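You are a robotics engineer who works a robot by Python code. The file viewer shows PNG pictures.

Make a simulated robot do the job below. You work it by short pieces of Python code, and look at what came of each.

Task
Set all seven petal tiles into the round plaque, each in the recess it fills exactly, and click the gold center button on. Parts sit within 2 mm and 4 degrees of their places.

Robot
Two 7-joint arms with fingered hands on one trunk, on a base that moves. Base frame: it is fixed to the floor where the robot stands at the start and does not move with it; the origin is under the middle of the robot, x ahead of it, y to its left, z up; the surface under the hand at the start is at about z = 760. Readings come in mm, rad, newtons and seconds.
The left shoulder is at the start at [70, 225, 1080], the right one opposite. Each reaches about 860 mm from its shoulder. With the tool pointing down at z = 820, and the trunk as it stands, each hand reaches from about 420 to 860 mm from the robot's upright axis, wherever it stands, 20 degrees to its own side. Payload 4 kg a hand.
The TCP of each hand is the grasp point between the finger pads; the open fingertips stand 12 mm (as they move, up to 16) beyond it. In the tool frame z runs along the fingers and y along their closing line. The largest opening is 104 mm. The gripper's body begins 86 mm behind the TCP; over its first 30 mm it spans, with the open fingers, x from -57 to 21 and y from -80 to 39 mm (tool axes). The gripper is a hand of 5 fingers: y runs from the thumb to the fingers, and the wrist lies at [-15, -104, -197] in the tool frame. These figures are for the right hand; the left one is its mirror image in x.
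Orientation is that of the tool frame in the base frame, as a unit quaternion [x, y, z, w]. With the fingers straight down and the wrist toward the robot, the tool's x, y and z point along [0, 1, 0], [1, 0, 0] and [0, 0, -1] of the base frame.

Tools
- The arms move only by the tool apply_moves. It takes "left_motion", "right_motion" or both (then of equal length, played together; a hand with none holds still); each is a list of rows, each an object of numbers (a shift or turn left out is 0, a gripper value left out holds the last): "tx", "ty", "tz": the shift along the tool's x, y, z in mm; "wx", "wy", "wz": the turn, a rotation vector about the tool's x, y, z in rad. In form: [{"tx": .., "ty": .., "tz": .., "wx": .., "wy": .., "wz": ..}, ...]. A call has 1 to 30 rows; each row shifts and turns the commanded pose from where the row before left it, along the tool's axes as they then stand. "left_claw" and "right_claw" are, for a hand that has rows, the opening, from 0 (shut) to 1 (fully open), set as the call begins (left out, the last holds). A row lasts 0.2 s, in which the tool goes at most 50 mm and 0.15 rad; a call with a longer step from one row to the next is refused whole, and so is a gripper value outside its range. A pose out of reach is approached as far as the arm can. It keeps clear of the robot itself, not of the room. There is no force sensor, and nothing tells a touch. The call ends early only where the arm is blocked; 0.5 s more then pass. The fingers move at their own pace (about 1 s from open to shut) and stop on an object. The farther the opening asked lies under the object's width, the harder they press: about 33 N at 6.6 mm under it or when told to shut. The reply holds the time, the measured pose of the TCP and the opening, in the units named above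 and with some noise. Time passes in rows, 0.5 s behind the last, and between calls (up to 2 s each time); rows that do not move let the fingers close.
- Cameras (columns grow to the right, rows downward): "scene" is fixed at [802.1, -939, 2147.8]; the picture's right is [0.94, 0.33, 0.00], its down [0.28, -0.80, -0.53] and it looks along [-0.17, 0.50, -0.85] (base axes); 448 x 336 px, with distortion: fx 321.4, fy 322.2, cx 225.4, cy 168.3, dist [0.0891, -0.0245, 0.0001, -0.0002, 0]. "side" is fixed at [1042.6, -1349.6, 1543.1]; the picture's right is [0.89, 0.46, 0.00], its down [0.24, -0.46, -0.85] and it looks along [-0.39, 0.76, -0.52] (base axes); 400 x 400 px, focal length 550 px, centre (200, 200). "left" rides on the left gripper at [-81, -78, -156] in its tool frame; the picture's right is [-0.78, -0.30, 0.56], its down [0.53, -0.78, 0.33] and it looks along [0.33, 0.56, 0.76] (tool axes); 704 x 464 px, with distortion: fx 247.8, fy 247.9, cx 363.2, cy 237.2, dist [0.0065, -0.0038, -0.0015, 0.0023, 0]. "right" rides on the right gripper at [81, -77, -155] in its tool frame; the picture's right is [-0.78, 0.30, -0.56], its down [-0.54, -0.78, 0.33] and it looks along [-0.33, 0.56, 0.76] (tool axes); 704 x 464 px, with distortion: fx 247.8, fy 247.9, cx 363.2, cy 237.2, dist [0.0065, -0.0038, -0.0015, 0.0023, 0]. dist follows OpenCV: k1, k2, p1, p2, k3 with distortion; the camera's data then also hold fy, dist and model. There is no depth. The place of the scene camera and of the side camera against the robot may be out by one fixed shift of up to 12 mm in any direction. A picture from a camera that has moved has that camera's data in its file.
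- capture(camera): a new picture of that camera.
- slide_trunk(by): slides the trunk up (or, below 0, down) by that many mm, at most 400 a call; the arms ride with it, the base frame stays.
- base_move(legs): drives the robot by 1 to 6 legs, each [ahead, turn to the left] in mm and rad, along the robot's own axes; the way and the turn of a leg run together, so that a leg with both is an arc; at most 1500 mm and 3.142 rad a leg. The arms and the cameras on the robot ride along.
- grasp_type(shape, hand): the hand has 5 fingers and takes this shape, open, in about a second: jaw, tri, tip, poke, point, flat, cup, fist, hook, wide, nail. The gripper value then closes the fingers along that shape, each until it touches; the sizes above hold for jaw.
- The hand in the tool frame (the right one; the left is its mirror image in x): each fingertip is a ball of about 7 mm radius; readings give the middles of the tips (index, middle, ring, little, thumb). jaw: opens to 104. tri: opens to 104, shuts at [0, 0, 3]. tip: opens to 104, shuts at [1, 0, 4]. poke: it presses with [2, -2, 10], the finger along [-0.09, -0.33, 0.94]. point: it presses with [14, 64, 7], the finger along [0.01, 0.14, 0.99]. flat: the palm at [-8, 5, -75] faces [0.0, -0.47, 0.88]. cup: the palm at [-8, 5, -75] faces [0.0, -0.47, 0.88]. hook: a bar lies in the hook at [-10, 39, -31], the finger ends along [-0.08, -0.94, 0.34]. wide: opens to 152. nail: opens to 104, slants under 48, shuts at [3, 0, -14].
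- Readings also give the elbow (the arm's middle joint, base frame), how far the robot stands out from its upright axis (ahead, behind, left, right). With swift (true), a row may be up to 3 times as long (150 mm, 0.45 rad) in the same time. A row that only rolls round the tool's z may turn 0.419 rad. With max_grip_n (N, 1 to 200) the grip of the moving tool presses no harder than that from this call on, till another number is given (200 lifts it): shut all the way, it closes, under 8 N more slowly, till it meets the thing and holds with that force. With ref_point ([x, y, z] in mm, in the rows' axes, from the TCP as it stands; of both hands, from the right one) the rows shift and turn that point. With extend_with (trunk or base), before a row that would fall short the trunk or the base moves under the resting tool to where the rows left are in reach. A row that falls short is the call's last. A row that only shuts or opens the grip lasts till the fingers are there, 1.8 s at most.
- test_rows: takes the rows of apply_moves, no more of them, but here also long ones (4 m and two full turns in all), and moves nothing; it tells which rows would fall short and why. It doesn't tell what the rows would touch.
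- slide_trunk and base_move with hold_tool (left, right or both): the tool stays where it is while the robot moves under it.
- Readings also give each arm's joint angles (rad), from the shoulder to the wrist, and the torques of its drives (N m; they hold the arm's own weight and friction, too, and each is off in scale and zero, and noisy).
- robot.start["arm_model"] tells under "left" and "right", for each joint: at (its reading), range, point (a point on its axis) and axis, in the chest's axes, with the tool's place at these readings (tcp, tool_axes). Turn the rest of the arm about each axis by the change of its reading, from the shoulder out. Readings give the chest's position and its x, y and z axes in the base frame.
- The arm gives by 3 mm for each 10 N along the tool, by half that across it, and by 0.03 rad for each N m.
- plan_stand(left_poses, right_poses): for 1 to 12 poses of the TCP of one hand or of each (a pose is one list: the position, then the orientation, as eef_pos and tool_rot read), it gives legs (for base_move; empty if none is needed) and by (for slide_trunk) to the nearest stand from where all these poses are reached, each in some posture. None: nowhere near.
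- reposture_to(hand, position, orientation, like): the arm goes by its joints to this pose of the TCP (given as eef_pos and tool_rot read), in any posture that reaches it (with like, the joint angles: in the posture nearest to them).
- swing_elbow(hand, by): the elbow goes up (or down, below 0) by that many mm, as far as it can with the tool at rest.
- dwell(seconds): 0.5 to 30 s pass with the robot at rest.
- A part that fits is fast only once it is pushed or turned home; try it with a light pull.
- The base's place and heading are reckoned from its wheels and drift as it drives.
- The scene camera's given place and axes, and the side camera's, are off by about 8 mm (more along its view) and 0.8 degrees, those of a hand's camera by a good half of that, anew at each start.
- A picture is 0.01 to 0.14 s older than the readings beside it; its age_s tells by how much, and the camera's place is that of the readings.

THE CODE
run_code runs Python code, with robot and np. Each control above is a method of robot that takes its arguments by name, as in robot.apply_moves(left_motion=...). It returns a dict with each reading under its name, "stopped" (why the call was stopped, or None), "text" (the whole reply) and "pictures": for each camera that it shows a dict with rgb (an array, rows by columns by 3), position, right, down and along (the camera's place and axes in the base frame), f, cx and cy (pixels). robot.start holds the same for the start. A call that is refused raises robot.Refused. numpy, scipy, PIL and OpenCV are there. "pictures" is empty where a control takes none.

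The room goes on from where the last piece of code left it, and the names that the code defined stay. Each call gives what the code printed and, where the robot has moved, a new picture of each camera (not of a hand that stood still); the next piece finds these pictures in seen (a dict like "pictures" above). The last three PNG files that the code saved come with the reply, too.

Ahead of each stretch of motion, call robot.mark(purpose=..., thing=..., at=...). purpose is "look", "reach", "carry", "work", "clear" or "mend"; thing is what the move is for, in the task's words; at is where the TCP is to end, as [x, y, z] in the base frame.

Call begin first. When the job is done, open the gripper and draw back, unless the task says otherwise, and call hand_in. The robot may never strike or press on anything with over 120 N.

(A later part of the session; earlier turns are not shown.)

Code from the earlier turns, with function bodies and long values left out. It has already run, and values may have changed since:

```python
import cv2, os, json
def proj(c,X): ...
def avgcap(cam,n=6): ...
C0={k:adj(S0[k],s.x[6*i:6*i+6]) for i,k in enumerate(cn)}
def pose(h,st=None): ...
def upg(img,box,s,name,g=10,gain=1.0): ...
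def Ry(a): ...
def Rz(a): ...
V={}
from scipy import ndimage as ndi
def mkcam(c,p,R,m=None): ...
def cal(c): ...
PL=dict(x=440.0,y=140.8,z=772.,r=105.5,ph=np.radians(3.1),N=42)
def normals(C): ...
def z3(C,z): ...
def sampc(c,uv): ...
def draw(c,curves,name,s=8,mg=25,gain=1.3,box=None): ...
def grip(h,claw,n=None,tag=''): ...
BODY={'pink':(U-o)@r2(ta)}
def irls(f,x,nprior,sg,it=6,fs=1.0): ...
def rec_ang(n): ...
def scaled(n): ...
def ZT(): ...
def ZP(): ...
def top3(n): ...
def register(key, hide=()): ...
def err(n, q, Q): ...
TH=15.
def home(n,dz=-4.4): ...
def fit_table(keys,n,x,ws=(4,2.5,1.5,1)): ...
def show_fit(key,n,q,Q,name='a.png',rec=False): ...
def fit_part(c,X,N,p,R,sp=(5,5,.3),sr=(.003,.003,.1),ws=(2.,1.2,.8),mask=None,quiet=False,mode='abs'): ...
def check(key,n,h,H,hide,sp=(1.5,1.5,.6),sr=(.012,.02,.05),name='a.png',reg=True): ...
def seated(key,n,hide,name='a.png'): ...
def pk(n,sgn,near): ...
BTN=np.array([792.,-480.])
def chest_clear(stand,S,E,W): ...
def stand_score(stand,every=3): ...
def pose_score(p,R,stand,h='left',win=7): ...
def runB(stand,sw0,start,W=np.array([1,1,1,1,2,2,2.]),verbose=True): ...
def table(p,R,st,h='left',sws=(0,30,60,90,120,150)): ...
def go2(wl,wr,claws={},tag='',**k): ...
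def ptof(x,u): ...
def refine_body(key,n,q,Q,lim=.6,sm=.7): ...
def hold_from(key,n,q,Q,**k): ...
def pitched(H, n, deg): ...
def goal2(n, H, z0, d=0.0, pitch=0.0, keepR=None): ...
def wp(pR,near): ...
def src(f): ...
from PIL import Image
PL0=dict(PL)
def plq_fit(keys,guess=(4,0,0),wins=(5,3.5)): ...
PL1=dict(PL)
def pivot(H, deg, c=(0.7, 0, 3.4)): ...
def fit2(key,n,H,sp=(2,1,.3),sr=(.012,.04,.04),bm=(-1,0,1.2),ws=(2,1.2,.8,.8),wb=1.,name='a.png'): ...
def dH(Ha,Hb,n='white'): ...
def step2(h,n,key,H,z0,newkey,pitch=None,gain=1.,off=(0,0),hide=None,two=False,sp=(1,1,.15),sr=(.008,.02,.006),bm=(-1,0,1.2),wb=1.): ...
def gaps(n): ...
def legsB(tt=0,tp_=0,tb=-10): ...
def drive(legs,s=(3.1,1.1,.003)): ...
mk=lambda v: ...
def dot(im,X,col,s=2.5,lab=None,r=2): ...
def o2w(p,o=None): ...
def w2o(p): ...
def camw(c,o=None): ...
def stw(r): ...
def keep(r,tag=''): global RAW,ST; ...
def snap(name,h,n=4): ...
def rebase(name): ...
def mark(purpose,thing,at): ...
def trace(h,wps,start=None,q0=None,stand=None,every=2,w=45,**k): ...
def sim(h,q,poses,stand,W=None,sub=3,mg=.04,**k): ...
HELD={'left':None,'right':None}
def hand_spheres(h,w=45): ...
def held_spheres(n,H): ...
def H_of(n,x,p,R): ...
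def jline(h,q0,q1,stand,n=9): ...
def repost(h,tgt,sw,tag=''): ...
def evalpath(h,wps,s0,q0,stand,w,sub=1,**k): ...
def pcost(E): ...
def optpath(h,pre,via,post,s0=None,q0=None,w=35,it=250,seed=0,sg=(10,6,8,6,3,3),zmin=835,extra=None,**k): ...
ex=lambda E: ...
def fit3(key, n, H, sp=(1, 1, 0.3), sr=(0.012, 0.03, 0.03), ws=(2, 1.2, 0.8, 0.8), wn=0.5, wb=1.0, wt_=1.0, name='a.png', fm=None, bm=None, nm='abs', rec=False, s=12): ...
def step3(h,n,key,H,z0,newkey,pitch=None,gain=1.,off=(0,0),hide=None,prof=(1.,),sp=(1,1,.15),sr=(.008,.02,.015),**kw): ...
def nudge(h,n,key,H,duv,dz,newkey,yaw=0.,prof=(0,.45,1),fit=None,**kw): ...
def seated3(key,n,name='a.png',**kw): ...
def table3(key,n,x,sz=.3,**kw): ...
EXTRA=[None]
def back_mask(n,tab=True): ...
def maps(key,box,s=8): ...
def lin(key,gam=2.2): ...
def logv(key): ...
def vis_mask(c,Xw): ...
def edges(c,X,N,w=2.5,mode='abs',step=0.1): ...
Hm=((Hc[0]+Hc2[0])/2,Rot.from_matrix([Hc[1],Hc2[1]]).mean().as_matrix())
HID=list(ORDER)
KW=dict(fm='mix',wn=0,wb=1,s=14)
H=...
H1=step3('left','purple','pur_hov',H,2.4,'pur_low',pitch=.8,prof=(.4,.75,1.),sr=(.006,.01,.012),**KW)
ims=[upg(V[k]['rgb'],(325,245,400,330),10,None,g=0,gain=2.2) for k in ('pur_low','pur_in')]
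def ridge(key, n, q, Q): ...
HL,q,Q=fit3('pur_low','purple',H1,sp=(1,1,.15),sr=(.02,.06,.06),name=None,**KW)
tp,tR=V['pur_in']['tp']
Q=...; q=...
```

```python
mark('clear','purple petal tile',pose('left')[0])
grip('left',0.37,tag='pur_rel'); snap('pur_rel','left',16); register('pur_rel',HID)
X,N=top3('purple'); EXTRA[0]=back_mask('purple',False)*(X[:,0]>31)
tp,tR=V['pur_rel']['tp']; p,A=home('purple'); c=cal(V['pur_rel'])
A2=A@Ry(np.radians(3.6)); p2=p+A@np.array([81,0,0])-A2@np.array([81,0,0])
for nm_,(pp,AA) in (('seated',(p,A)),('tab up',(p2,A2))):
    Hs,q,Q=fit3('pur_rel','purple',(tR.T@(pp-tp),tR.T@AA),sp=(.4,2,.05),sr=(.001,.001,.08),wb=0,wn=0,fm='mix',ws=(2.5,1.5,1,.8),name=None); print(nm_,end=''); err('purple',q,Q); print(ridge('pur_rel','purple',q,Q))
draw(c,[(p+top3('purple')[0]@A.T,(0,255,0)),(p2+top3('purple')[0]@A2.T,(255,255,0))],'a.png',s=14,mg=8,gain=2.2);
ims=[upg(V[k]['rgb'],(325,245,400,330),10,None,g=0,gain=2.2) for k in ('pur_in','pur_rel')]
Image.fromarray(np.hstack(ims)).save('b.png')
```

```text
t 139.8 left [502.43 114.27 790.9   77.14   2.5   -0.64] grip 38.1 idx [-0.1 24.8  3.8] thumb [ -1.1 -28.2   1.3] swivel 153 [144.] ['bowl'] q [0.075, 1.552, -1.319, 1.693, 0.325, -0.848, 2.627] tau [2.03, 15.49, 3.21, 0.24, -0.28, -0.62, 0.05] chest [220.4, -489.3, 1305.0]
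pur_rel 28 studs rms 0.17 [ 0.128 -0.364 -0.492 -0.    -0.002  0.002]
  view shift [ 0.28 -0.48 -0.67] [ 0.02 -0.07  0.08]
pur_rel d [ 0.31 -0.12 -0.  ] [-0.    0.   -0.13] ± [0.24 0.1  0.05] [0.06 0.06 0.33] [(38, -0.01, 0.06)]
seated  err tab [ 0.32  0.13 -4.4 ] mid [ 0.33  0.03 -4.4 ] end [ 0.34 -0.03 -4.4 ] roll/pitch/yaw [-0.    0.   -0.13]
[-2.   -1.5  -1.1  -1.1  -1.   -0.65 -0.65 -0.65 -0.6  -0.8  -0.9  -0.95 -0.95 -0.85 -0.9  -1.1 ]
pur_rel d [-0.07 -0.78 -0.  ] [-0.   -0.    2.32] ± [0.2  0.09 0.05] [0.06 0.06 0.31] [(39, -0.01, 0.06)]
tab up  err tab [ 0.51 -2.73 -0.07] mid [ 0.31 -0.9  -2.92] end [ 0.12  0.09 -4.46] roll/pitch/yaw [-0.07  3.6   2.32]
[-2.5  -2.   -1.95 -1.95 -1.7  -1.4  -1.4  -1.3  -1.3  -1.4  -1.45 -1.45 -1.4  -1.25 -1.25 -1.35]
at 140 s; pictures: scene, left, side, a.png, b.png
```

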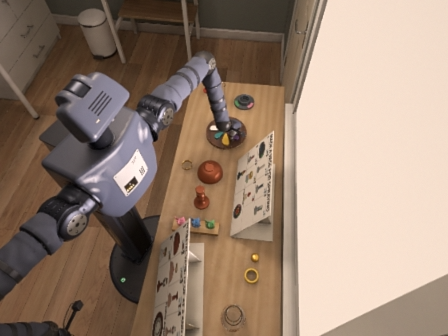

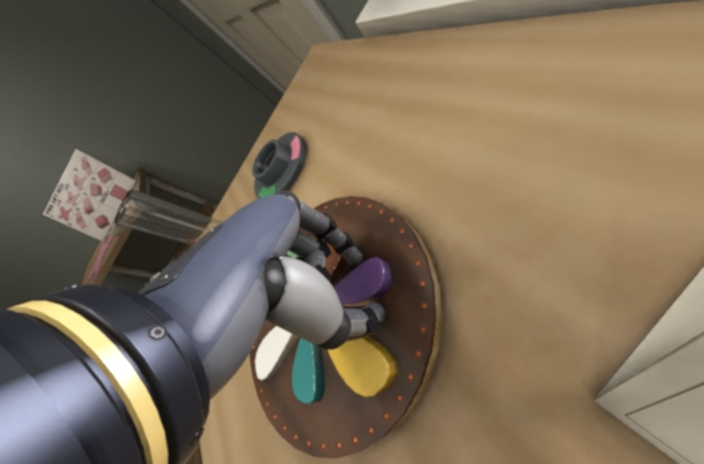

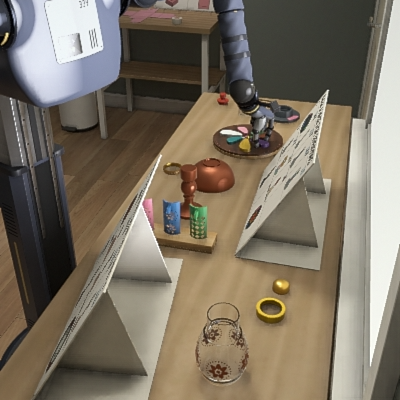

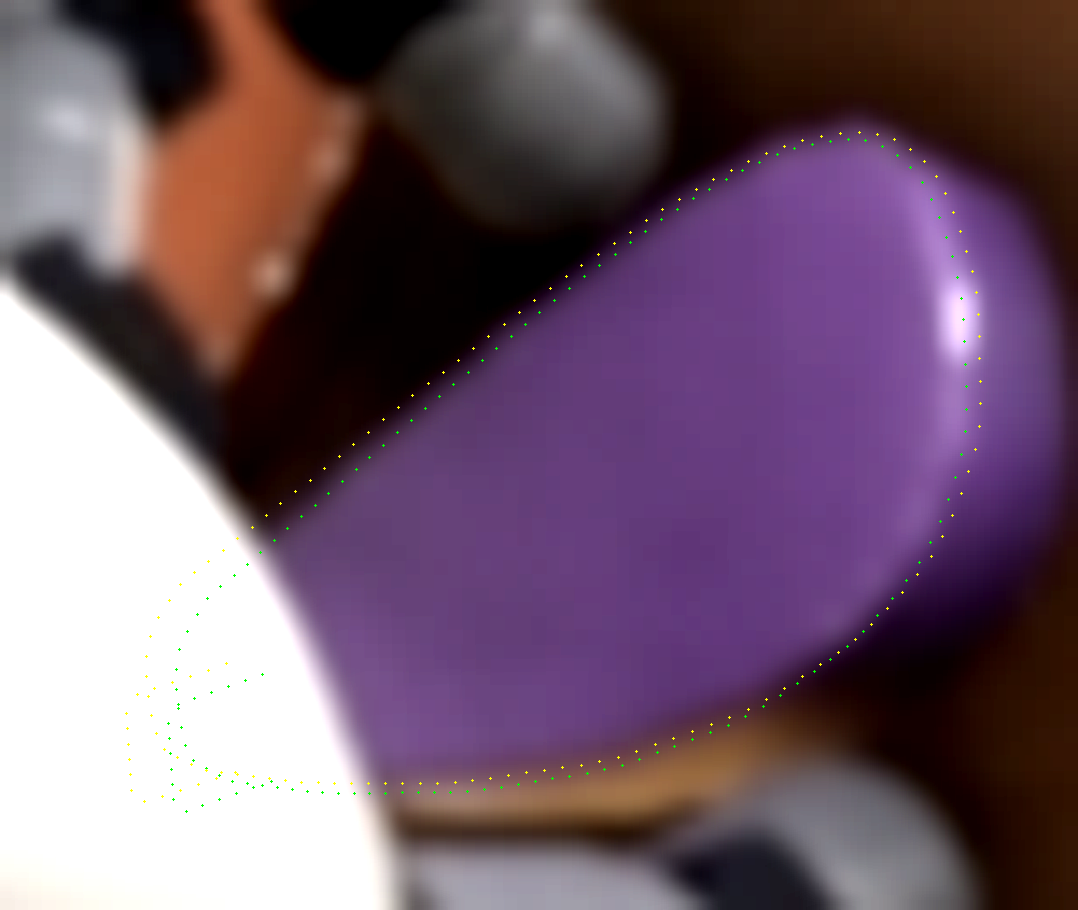

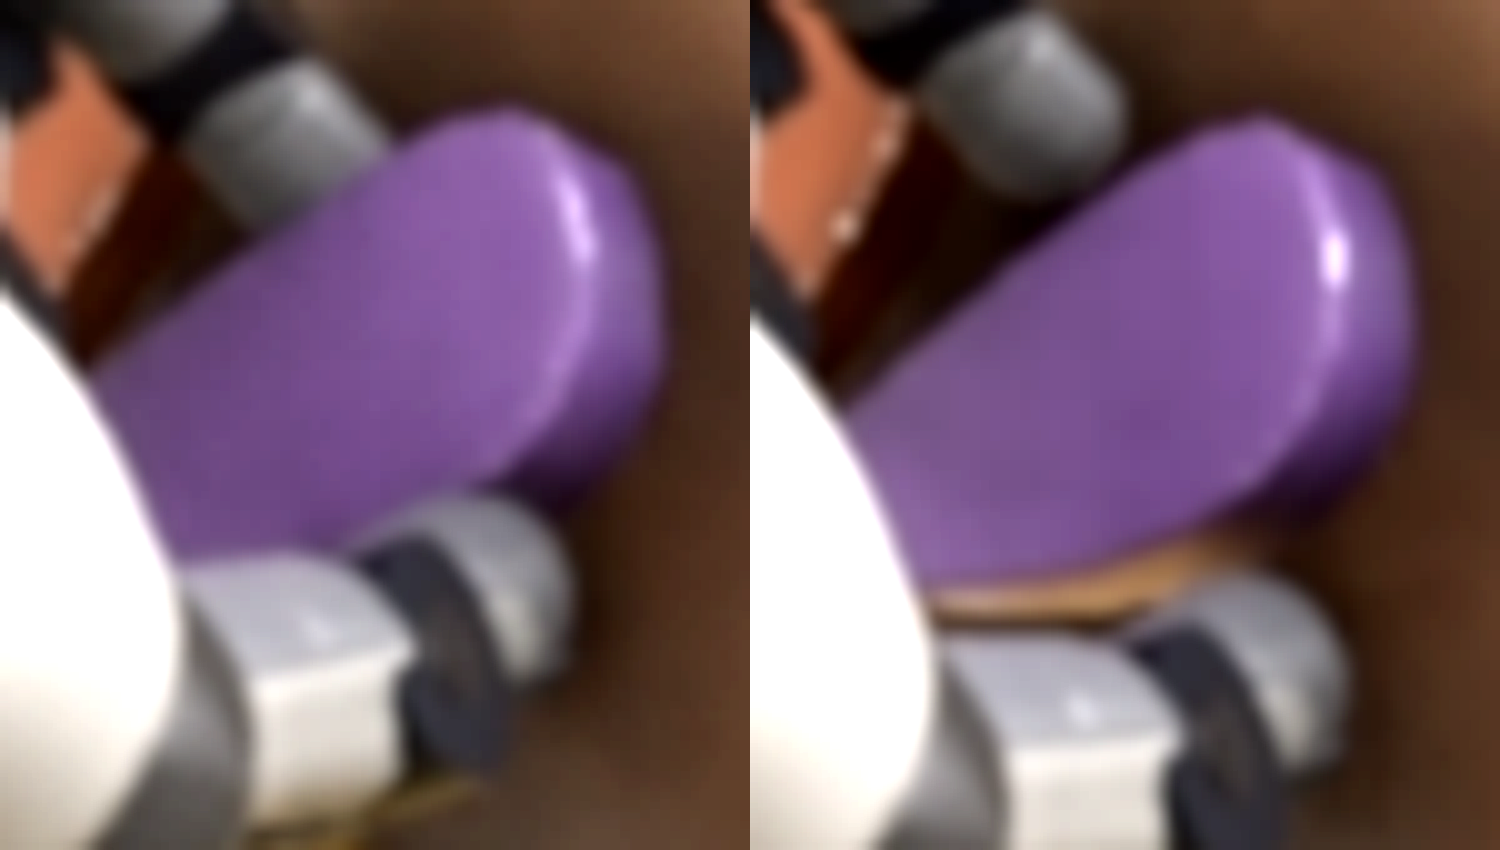

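```python
EXTRA[0]=None; HELD['left']=None
ims=[]
for k in ('LB','teal_pre','teal_pre2','teal_at','R3'):
    c=cal(V[k]); u=proj(c,np.r_[BTN+(-2,1),770]); u=np.ravel(u); r=30 if k=='teal_at' else 24; b=(int(u[0]-r),int(u[1]-r),int(u[0]+r),int(u[1]+r))
    d=c['position']-np.r_[BTN,770]; print(k,u.round(),np.linalg.norm(d).round(),'elev',np.degrees(np.arcsin(d[2]/np.linalg.norm(d))).round())
    ims.append(cv2.resize(V[k]['rgb'][b[1]:b[3],b[0]:b[2]],(480,480),interpolation=cv2.INTER_CUBIC))
sd_=avgcap('side',16); u=np.ravel(proj(C0['side'],np.r_[BTN,770])); ims.append(cv2.resize(sd_['rgb'][int(u[1]-14):int(u[1]+14),int(u[0]-14):int(u[0]+14)],(480,480),interpolation=cv2.INTER_CUBIC))
Image.fromarray(np.vstack([np.hstack(ims[:3]),np.hstack(ims[3:])])).save('a.png')
ims=[]
for k,pl in (('teal_hov',PL),('wht_hov',PL0),('wht_sl',PL1),('teal_rel',PL),('yel_rel',PL0),('pink_pre',PL0)):
    c=cal(V[k]); X_=np.array([pl['x'],pl['y'],781.]); u=np.ravel(proj(c,X_)); r=22; b=(int(u[0]-r),int(u[1]-r),int(u[0]+r),int(u[1]+r))
    d=c['position']-X_; print(k,u.round(),np.linalg.norm(d).round(),'elev',np.degrees(np.arcsin(d[2]/np.linalg.norm(d))).round())
    ims.append(cv2.resize(V[k]['rgb'][b[1]:b[3],b[0]:b[2]],(480,480),interpolation=cv2.INTER_CUBIC))
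Image.fromarray(np.vstack([np.hstack(ims[:3]),np.hstack(ims[3:])])).save('b.png')
```

```text
LB [591. 165.] 573.0 elev 58.0
teal_pre [479. 225.] 384.0 elev 66.0
teal_pre2 [448. 228.] 343.0 elev 63.0
teal_at [389. 164.] 240.0 elev 44.0
R3 [413.  80.] 707.0 elev 21.0
teal_hov [439. 264.] 197.0 elev 68.0
wht_hov [414. 341.] 252.0 elev 46.0
wht_sl [411. 338.] 246.0 elev 47.0
teal_rel [434. 261.] 187.0 elev 67.0
yel_rel [451. 254.] 185.0 elev 68.0
pink_pre [288. 209.] 432.0 elev 32.0
at 140 s; pictures: a.png, b.png
```

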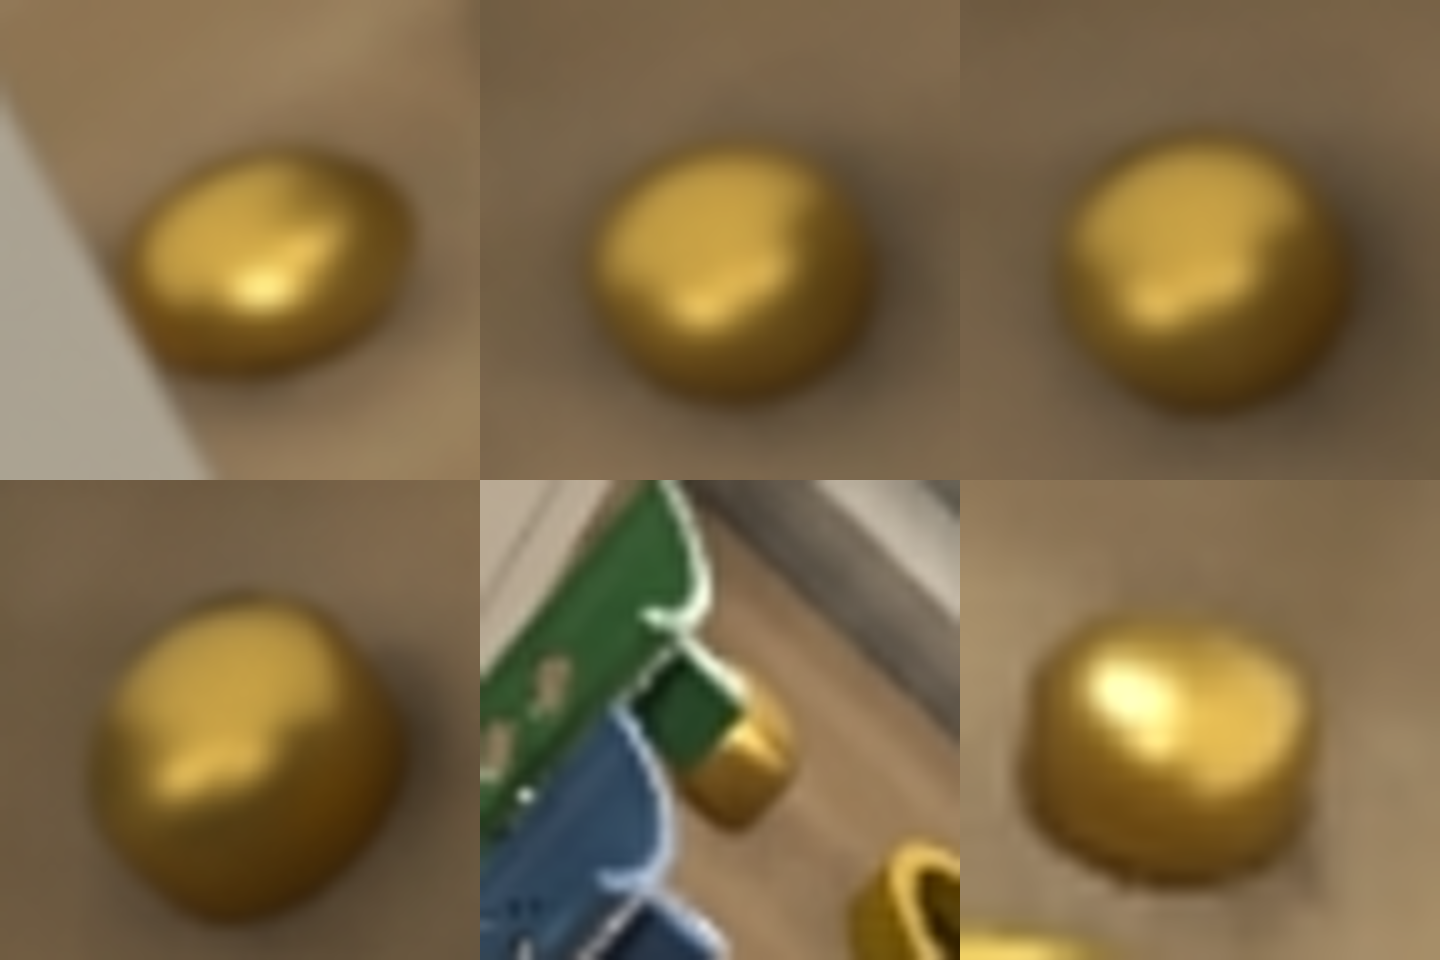

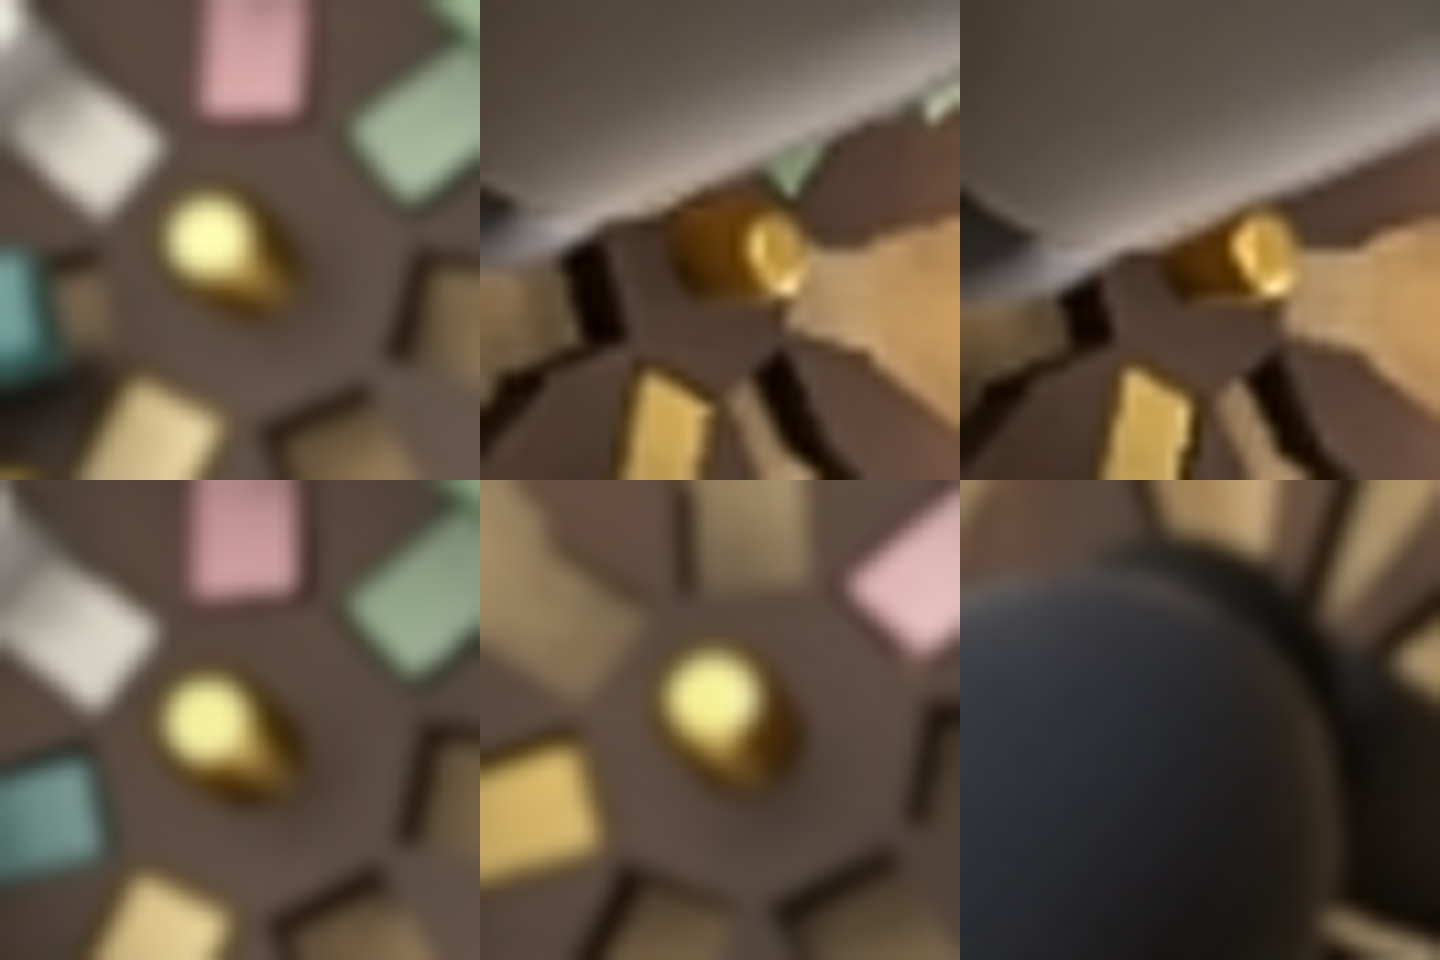

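```python
TH_=np.linspace(0,2*np.pi,48,endpoint=False)
def revolve(prof): return np.concatenate([np.c_[r*np.cos(TH_),r*np.sin(TH_),np.full(48,z)] for r,z in prof])
def btn_pts(R,h,hd,e=2.):
    t=np.linspace(0,np.pi/2,9); return revolve([(R,0)]+[(R*np.cos(a)**(2/e),h+hd*np.sin(a)**(2/e)) for a in t[:-1]]+[(.01,h+hd)])
ND=np.linspace(0,2*np.pi,72,endpoint=False); DV=np.c_[np.cos(ND),np.sin(ND)]
def support(c,P): u=proj(c,P); S=u@DV.T; j=S.argmax(0); return S[j,np.arange(len(ND))],u[j]
def sil_meas(c,P,w=2.,fn=(.5,.6,-1.4)):
    # edge of the gold against the rest, in linear light, along the outline's normals
    s,u=support(c,P); t=np.arange(-w-2,w+2.01,.1); I=(np.clip(sampc(c,u[:,None]+DV[:,None]*t[None,:,None]),1,None)/255)**2.2; off=np.zeros(len(u)); wt=off.copy(); mid=len(t)//2
    for i in range(len(u)):
        fg=I[i,mid-22]; bg=I[i,mid+22]; bh=bg/np.linalg.norm(bg); wv=fg-(fg@bh)*bh; sep=np.linalg.norm(wv)/np.linalg.norm(fg)
        g_=np.clip(-np.gradient(ndi.gaussian_filter1d(I[i]@wv/(wv@wv+1e-12),2)),0,None); j=np.where(np.abs(t)<=w,g_,0).argmax(); th=.6*g_[j]; a=b=j
        while a>0 and g_[a-1]>th and j-a<18: a-=1
        while b<len(t)-1 and g_[b+1]>th and b-j<18: b+=1
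        ww=g_[a:b+1]-th+1e-9; off[i]=(ww*t[a:b+1]).sum()/ww.sum(); wt[i]=np.clip(sep/.1,0,1)
    return s+off,wt,u+DV*off[:,None]
keys=['LB','teal_pre','teal_pre2','teal_at','teal_closed']; cs=[cal(V[k]) for k in keys]
x=np.r_[15.5,16,5,np.tile(BTN+(-2,1),len(keys))]; sg=np.r_[3,5,4,np.full(2*len(keys),8)]; x0=x.copy()
for w in (4,3,2,1.2,1.2):
    M=[sil_meas(c,btn_pts(*x[:3])+np.r_[x[3+2*i:5+2*i],ZT()],w) for i,c in enumerate(cs)]
    f=lambda x:np.concatenate([(support(c,btn_pts(*x[:3])+np.r_[x[3+2*i:5+2*i],ZT()])[0]-m[0])*m[1]/.3 for i,(c,m) in enumerate(zip(cs,M))]+[(x[3:].reshape(-1,2)-x[3:].reshape(-1,2).mean(0)).ravel()/.8,(x-x0)/sg])
    x,rr,sd_=irls(f,x,len(x),sg)
print(x.round(2),sd_.round(2),np.median(np.abs(rr[:72*len(keys)]))*.3)
ims=[]
for i,(k,c,m) in enumerate(zip(keys,cs,M)):
    P=btn_pts(*x[:3])+np.r_[x[3+2*i:5+2*i],ZT()]; u=support(c,P)[1]; u0=u.mean(0).astype(int); r=27; im=cv2.resize(V[k]['rgb'][u0[1]-r:u0[1]+r,u0[0]-r:u0[0]+r],None,fx=9,fy=9,interpolation=cv2.INTER_CUBIC)
    for U,col in ((u,(0,255,0)),(m[2],(255,0,0))):
        for p in U: cv2.circle(im,(int((p[0]-u0[0]+r+.5)*9),int((p[1]-u0[1]+r+.5)*9)),1,col,-1)
    ims.append(im)
cS=dict(sd_:=C0['side']); cS['rgb']=avgcap('side',8)['rgb']; P=btn_pts(*x[:3])+np.r_[x[3:].reshape(-1,2).mean(0),ZT()]; u=support(cS,P)[1]; u0=u.mean(0).astype(int); im=cv2.resize(cS['rgb'][u0[1]-14:u0[1]+13,u0[0]-14:u0[0]+13],None,fx=18,fy=18,interpolation=cv2.INTER_CUBIC)
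for p in u: cv2.circle(im,(int((p[0]-u0[0]+14+.5)*18),int((p[1]-u0[1]+14+.5)*18)),1,(0,255,0),-1)
ims.append(im); Image.fromarray(np.vstack([np.hstack(ims[:3]),np.hstack(ims[3:])])).save('a.png'); XB=x.copy()
```

```text
[  17.7     9.24   10.24  786.93 -478.86  786.49 -477.91  786.63 -478.52  786.56 -478.97  786.56 -478.94] [0.06 0.52 0.88 0.15 0.14 0.13 0.09 0.11 0.1  0.07 0.12 0.07 0.12] 0.2773384308275979
at 140 s; pictures: a.png
```

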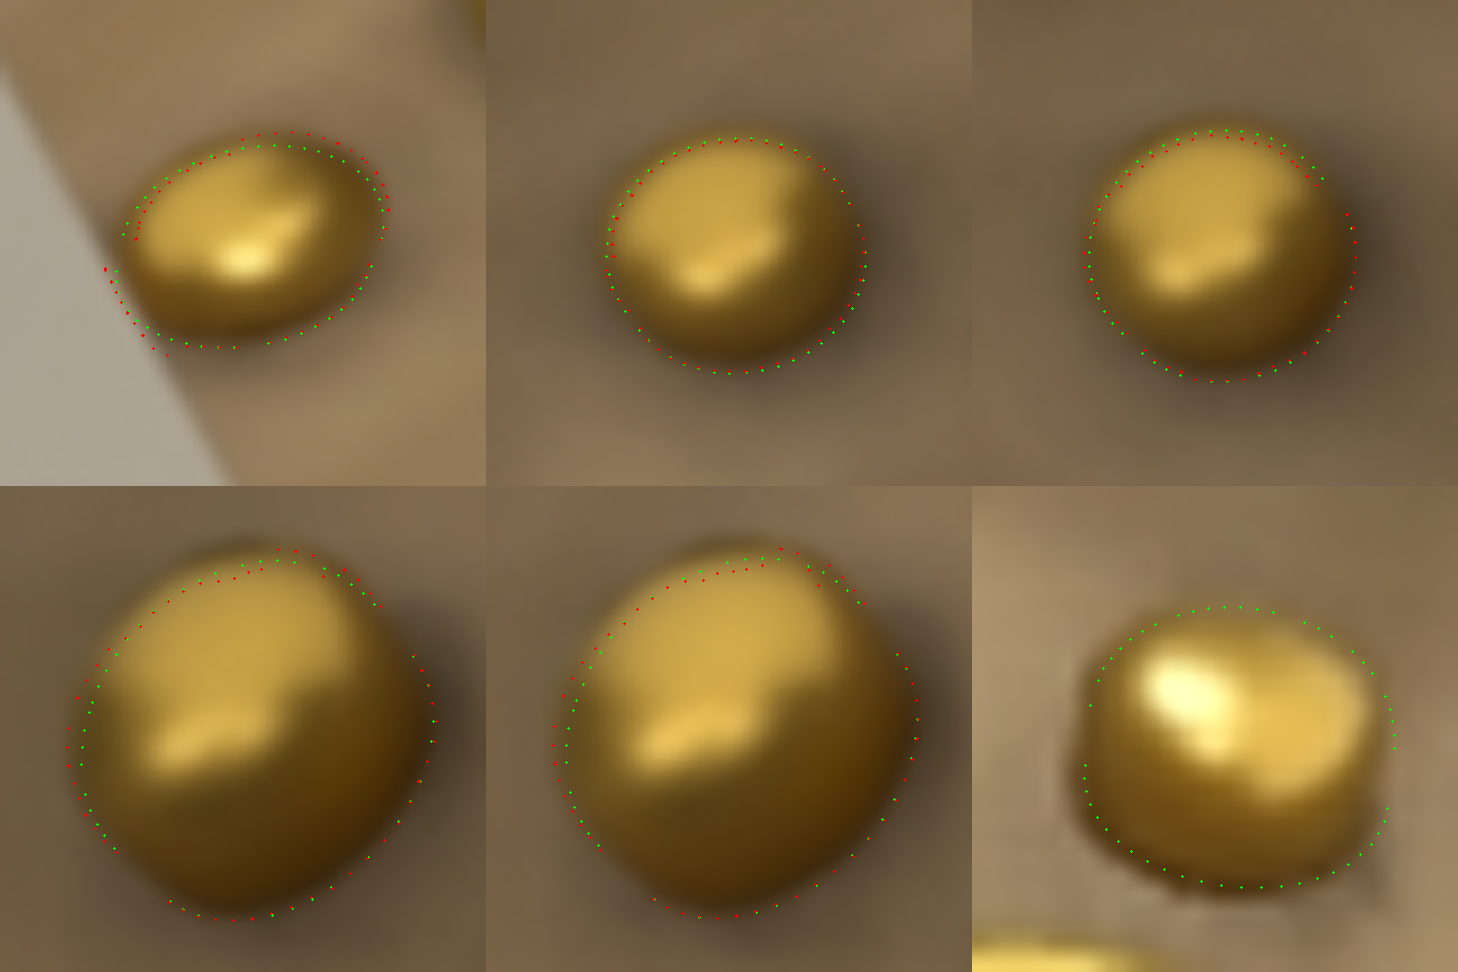

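```python
def sil_meas(c,P,w=2.,gold=np.array([1,.55,.06])):
    s,u=support(c,P); t=np.arange(-w-2.4,w+2.41,.1); I=(np.clip(sampc(c,u[:,None]+DV[:,None]*t[None,:,None]),1,None)/255)**2.2; off=np.zeros(len(u)); wt=off.copy(); mid=len(t)//2
    for i in range(len(u)):
        fg=I[i,mid-24]; bg=I[i,mid+24]; fh=fg/np.linalg.norm(fg); wv=bg-(bg@fh)*fh; sep=np.linalg.norm(wv)/np.linalg.norm(bg)
        g_=np.clip(np.gradient(ndi.gaussian_filter1d(I[i]@wv/(wv@wv+1e-12),2)),0,None); j=np.where(np.abs(t)<=w,g_,0).argmax(); th=.6*g_[j]; a=b=j
        while a>0 and g_[a-1]>th and j-a<18: a-=1
        while b<len(t)-1 and g_[b+1]>th and b-j<18: b+=1
        ww=g_[a:b+1]-th+1e-9; off[i]=(ww*t[a:b+1]).sum()/ww.sum(); wt[i]=np.clip(sep/.1,0,1)
    return s+off,wt,u+DV*off[:,None]
def btn_pts(R,h,hd,R2=None):
    # cylinder (base radius R, shoulder radius R2) with a spherical cap
    R2=R if R2 is None else R2; rho=(R2**2+hd**2)/(2*hd); r=R2*np.linspace(1,0.001,8); return revolve([(R,0)]+[(a,h+np.sqrt(max(rho**2-a**2,0))-(rho-hd)) for a in r])
def showsil(keys,cs,Ps,M,name,r=27,s=9):
    ims=[]
    for k,c,P,m in zip(keys,cs,Ps,M):
        u=support(c,P)[1]; u0=u.mean(0).astype(int); im=cv2.resize(V[k]['rgb'][u0[1]-r:u0[1]+r,u0[0]-r:u0[0]+r],None,fx=s,fy=s,interpolation=cv2.INTER_CUBIC)
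        for U,col in ((u,(0,255,0)),(m[2][m[1]>0],(255,0,0))):
            for p in U: cv2.circle(im,(int((p[0]-u0[0]+r+.5)*s),int((p[1]-u0[1]+r+.5)*s)),1,col,-1)
        ims.append(im)
    Image.fromarray(np.hstack(ims)).save(name)
keys=['teal_pre','teal_pre2','teal_at']; cs=[cal(V[k]) for k in keys]
x=np.r_[18,16,5,17.5,np.tile((786.7,-478.6),len(keys))]; sg=np.r_[3,5,3,3,np.full(2*len(keys),8)]; x0=x.copy(); PB=lambda x,i:btn_pts(*x[:4])+np.r_[x[4+2*i:6+2*i],ZT()]
for w in (3,2,1.2,1.2):
    M=[sil_meas(c,PB(x,i),w) for i,c in enumerate(cs)]
    f=lambda x:np.concatenate([(support(c,PB(x,i))[0]-m[0])*m[1]/.3 for i,(c,m) in enumerate(zip(cs,M))]+[(x[4:].reshape(-1,2)-x[4:].reshape(-1,2).mean(0)).ravel()/.8,(x-x0)/sg])
    x,rr,sd_=irls(f,x,len(x),sg)
print(x.round(2),sd_.round(2),np.median(np.abs(rr[:72*len(keys)]))*.3); XB=x.copy(); showsil(keys,cs,[PB(x,i) for i in range(3)],M,'a.png')
# peg
keys=['teal_hov','teal_rel','wht_hov']; pls=[dict(PL,x=PL['x']-.5,y=PL['y']-1.3)]*2+[PL0]; cs=[cal(V[k]) for k in keys]
PP=lambda x,i:revolve([(x[0],0),(x[0],x[1]-x[2]),(x[0]-x[2],x[1])])+(pls[i]['x']+x[3],pls[i]['y']+x[4],ZP())
x=np.array([4,9,1,0,0.]); sg=np.array([1,3,.5,1,1]); x0=x.copy()
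for w in (2,1.5,1,1):
    M=[sil_meas(c,PP(x,i),w) for i,c in enumerate(cs)]
    f=lambda x:np.concatenate([(support(c,PP(x,i))[0]-m[0])*m[1]/.3 for i,(c,m) in enumerate(zip(cs,M))]+[(x-x0)/sg]); x,rr,sd_=irls(f,x,5,sg)
print('peg',x.round(2),sd_.round(2)); showsil(keys,cs,[PP(x,i) for i in range(3)],M,'b.png',r=14,s=17)
```

```text
[  18.52   13.71    5.     18.01  787.64 -477.46  787.67 -478.11  787.2  -478.2 ] [0.08 0.22 3.   0.08 0.12 0.08 0.1  0.11 0.07 0.14] 0.1015403065584195
peg [3.64 6.79 1.06 0.16 0.14] [0.03 0.51 0.49 0.04 0.04]
at 140 s; pictures: a.png, b.png
```

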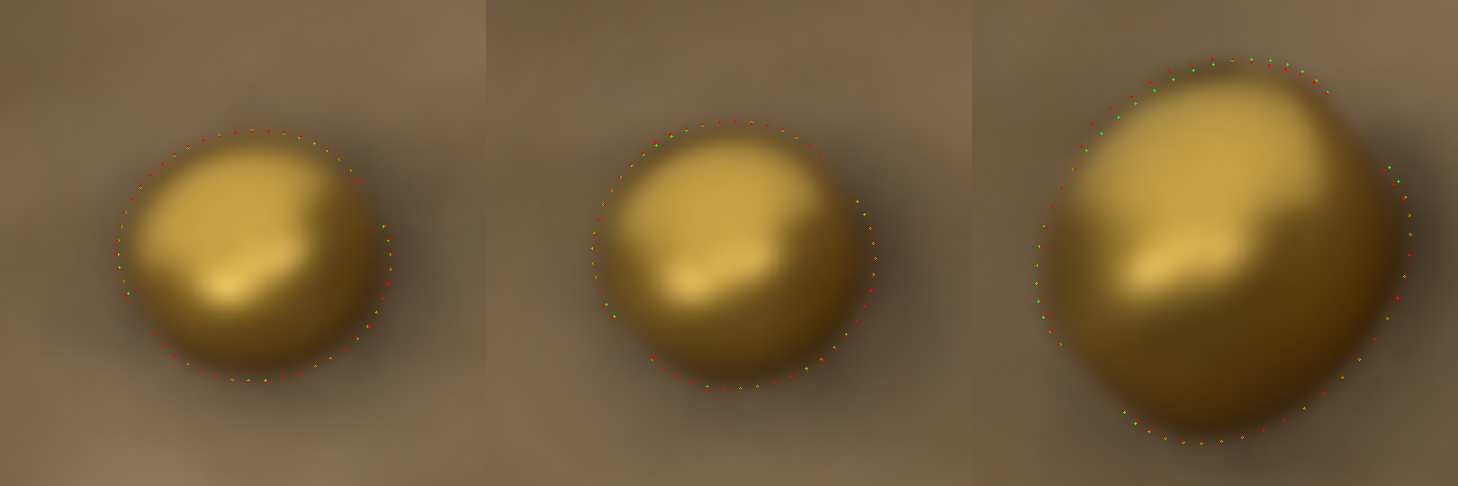

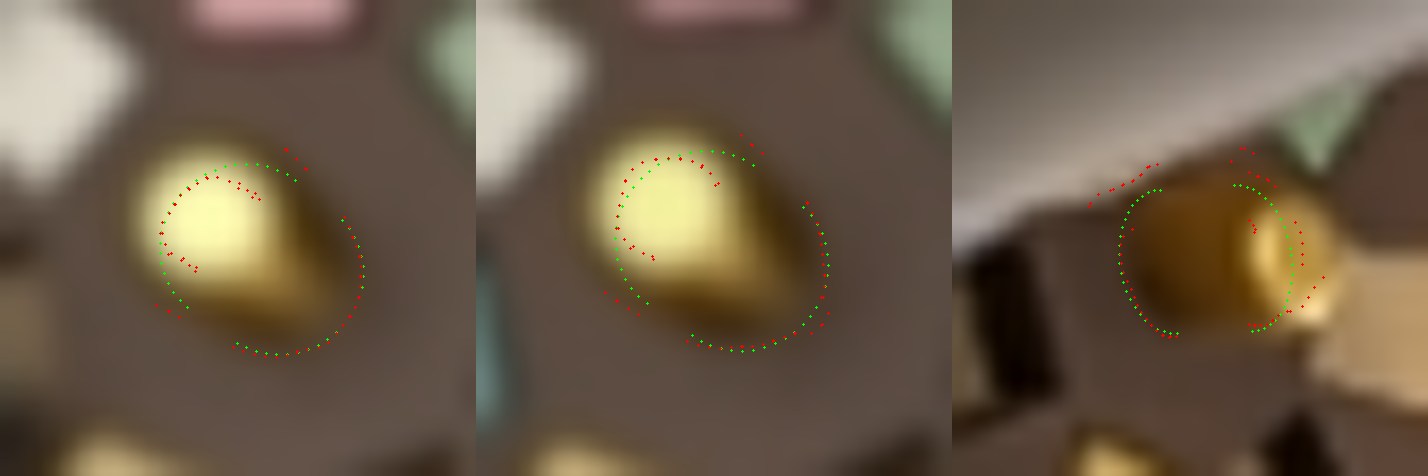

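```python
ims=[]
for k,h in (('R2','left'),('R1','left'),('L1','right'),('R0','left'),('Rs','left'),('L2','right')):
    c=cal(V[k]); st_=V[k]['st']; p,R=pose(h,st_); F=p+np.array(st_[h+'_fingertips'])[[0,4]]@R.T; u=proj(c,p); u=np.ravel(u); d=c['position']-p
    print(k,u.round(),np.linalg.norm(d).round(),'cam in tool',(R.T@d).round(),st_[h+'_shape'],st_[h+'_grip_width'])
    r=36; b=(int(u[0]-r),int(u[1]-r),int(u[0]+r),int(u[1]+r))
    if b[0]<0 or b[1]<0 or b[2]>704 or b[3]>464: ims.append(np.zeros((504,504,3),np.uint8)); continue
    f=V[k]['rgbf'][b[1]:b[3],b[0]:b[2]]; im=cv2.resize(((f/np.percentile(f,98)).clip(0,1)**.7*255).astype(np.uint8),(504,504),interpolation=cv2.INTER_CUBIC)
    for X_ in F:
        uu=np.ravel(proj(c,X_)); cv2.circle(im,(int((uu[0]-b[0]+.5)*7),int((uu[1]-b[1]+.5)*7)),int(7*248/np.linalg.norm(d)*7),(0,255,0),1)
    ims.append(im)
Image.fromarray(np.vstack([np.hstack(ims[:3]),np.hstack(ims[3:])])).save('a.png')
k='R3'; c0=mkcam(V[k],np.zeros(3),np.eye(3)); b=(320,225,400,350); f=V[k]['rgbf'][b[1]:b[3],b[0]:b[2]]; im=cv2.resize(((f/np.percentile(f,98)).clip(0,1)**.7*255).astype(np.uint8),None,fx=8,fy=8,interpolation=cv2.INTER_CUBIC)
for X_ in np.array(V[k]['st']['right_fingertips'])[[0,4]]:
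    uu=np.ravel(proj(c0,X_)); cv2.circle(im,(int((uu[0]-b[0]+.5)*8),int((uu[1]-b[1]+.5)*8)),int(7*248/np.linalg.norm(X_-c0['position'])*8),(0,255,0),1)
Image.fromarray(im).save('b.png')
```

```text
R2 [ 27. 280.] 450.0 cam in tool [ 141.   81. -420.] tip 29.5
R1 [-4080.   593.] 574.0 cam in tool [  56.  441. -364.] tip 46.8
L1 [ 6831. -1321.] 705.0 cam in tool [-384.  474. -353.] tip 48.4
R0 [-2503. -1494.] 444.0 cam in tool [-402.  -71. -173.] tip 104.2
Rs [-2426. -1431.] 443.0 cam in tool [-401.  -70. -174.] jaw 103.7
L2 [681. 278.] 410.0 cam in tool [  10.  146. -383.] tip 28.6
at 140 s; pictures: a.png, b.png
```

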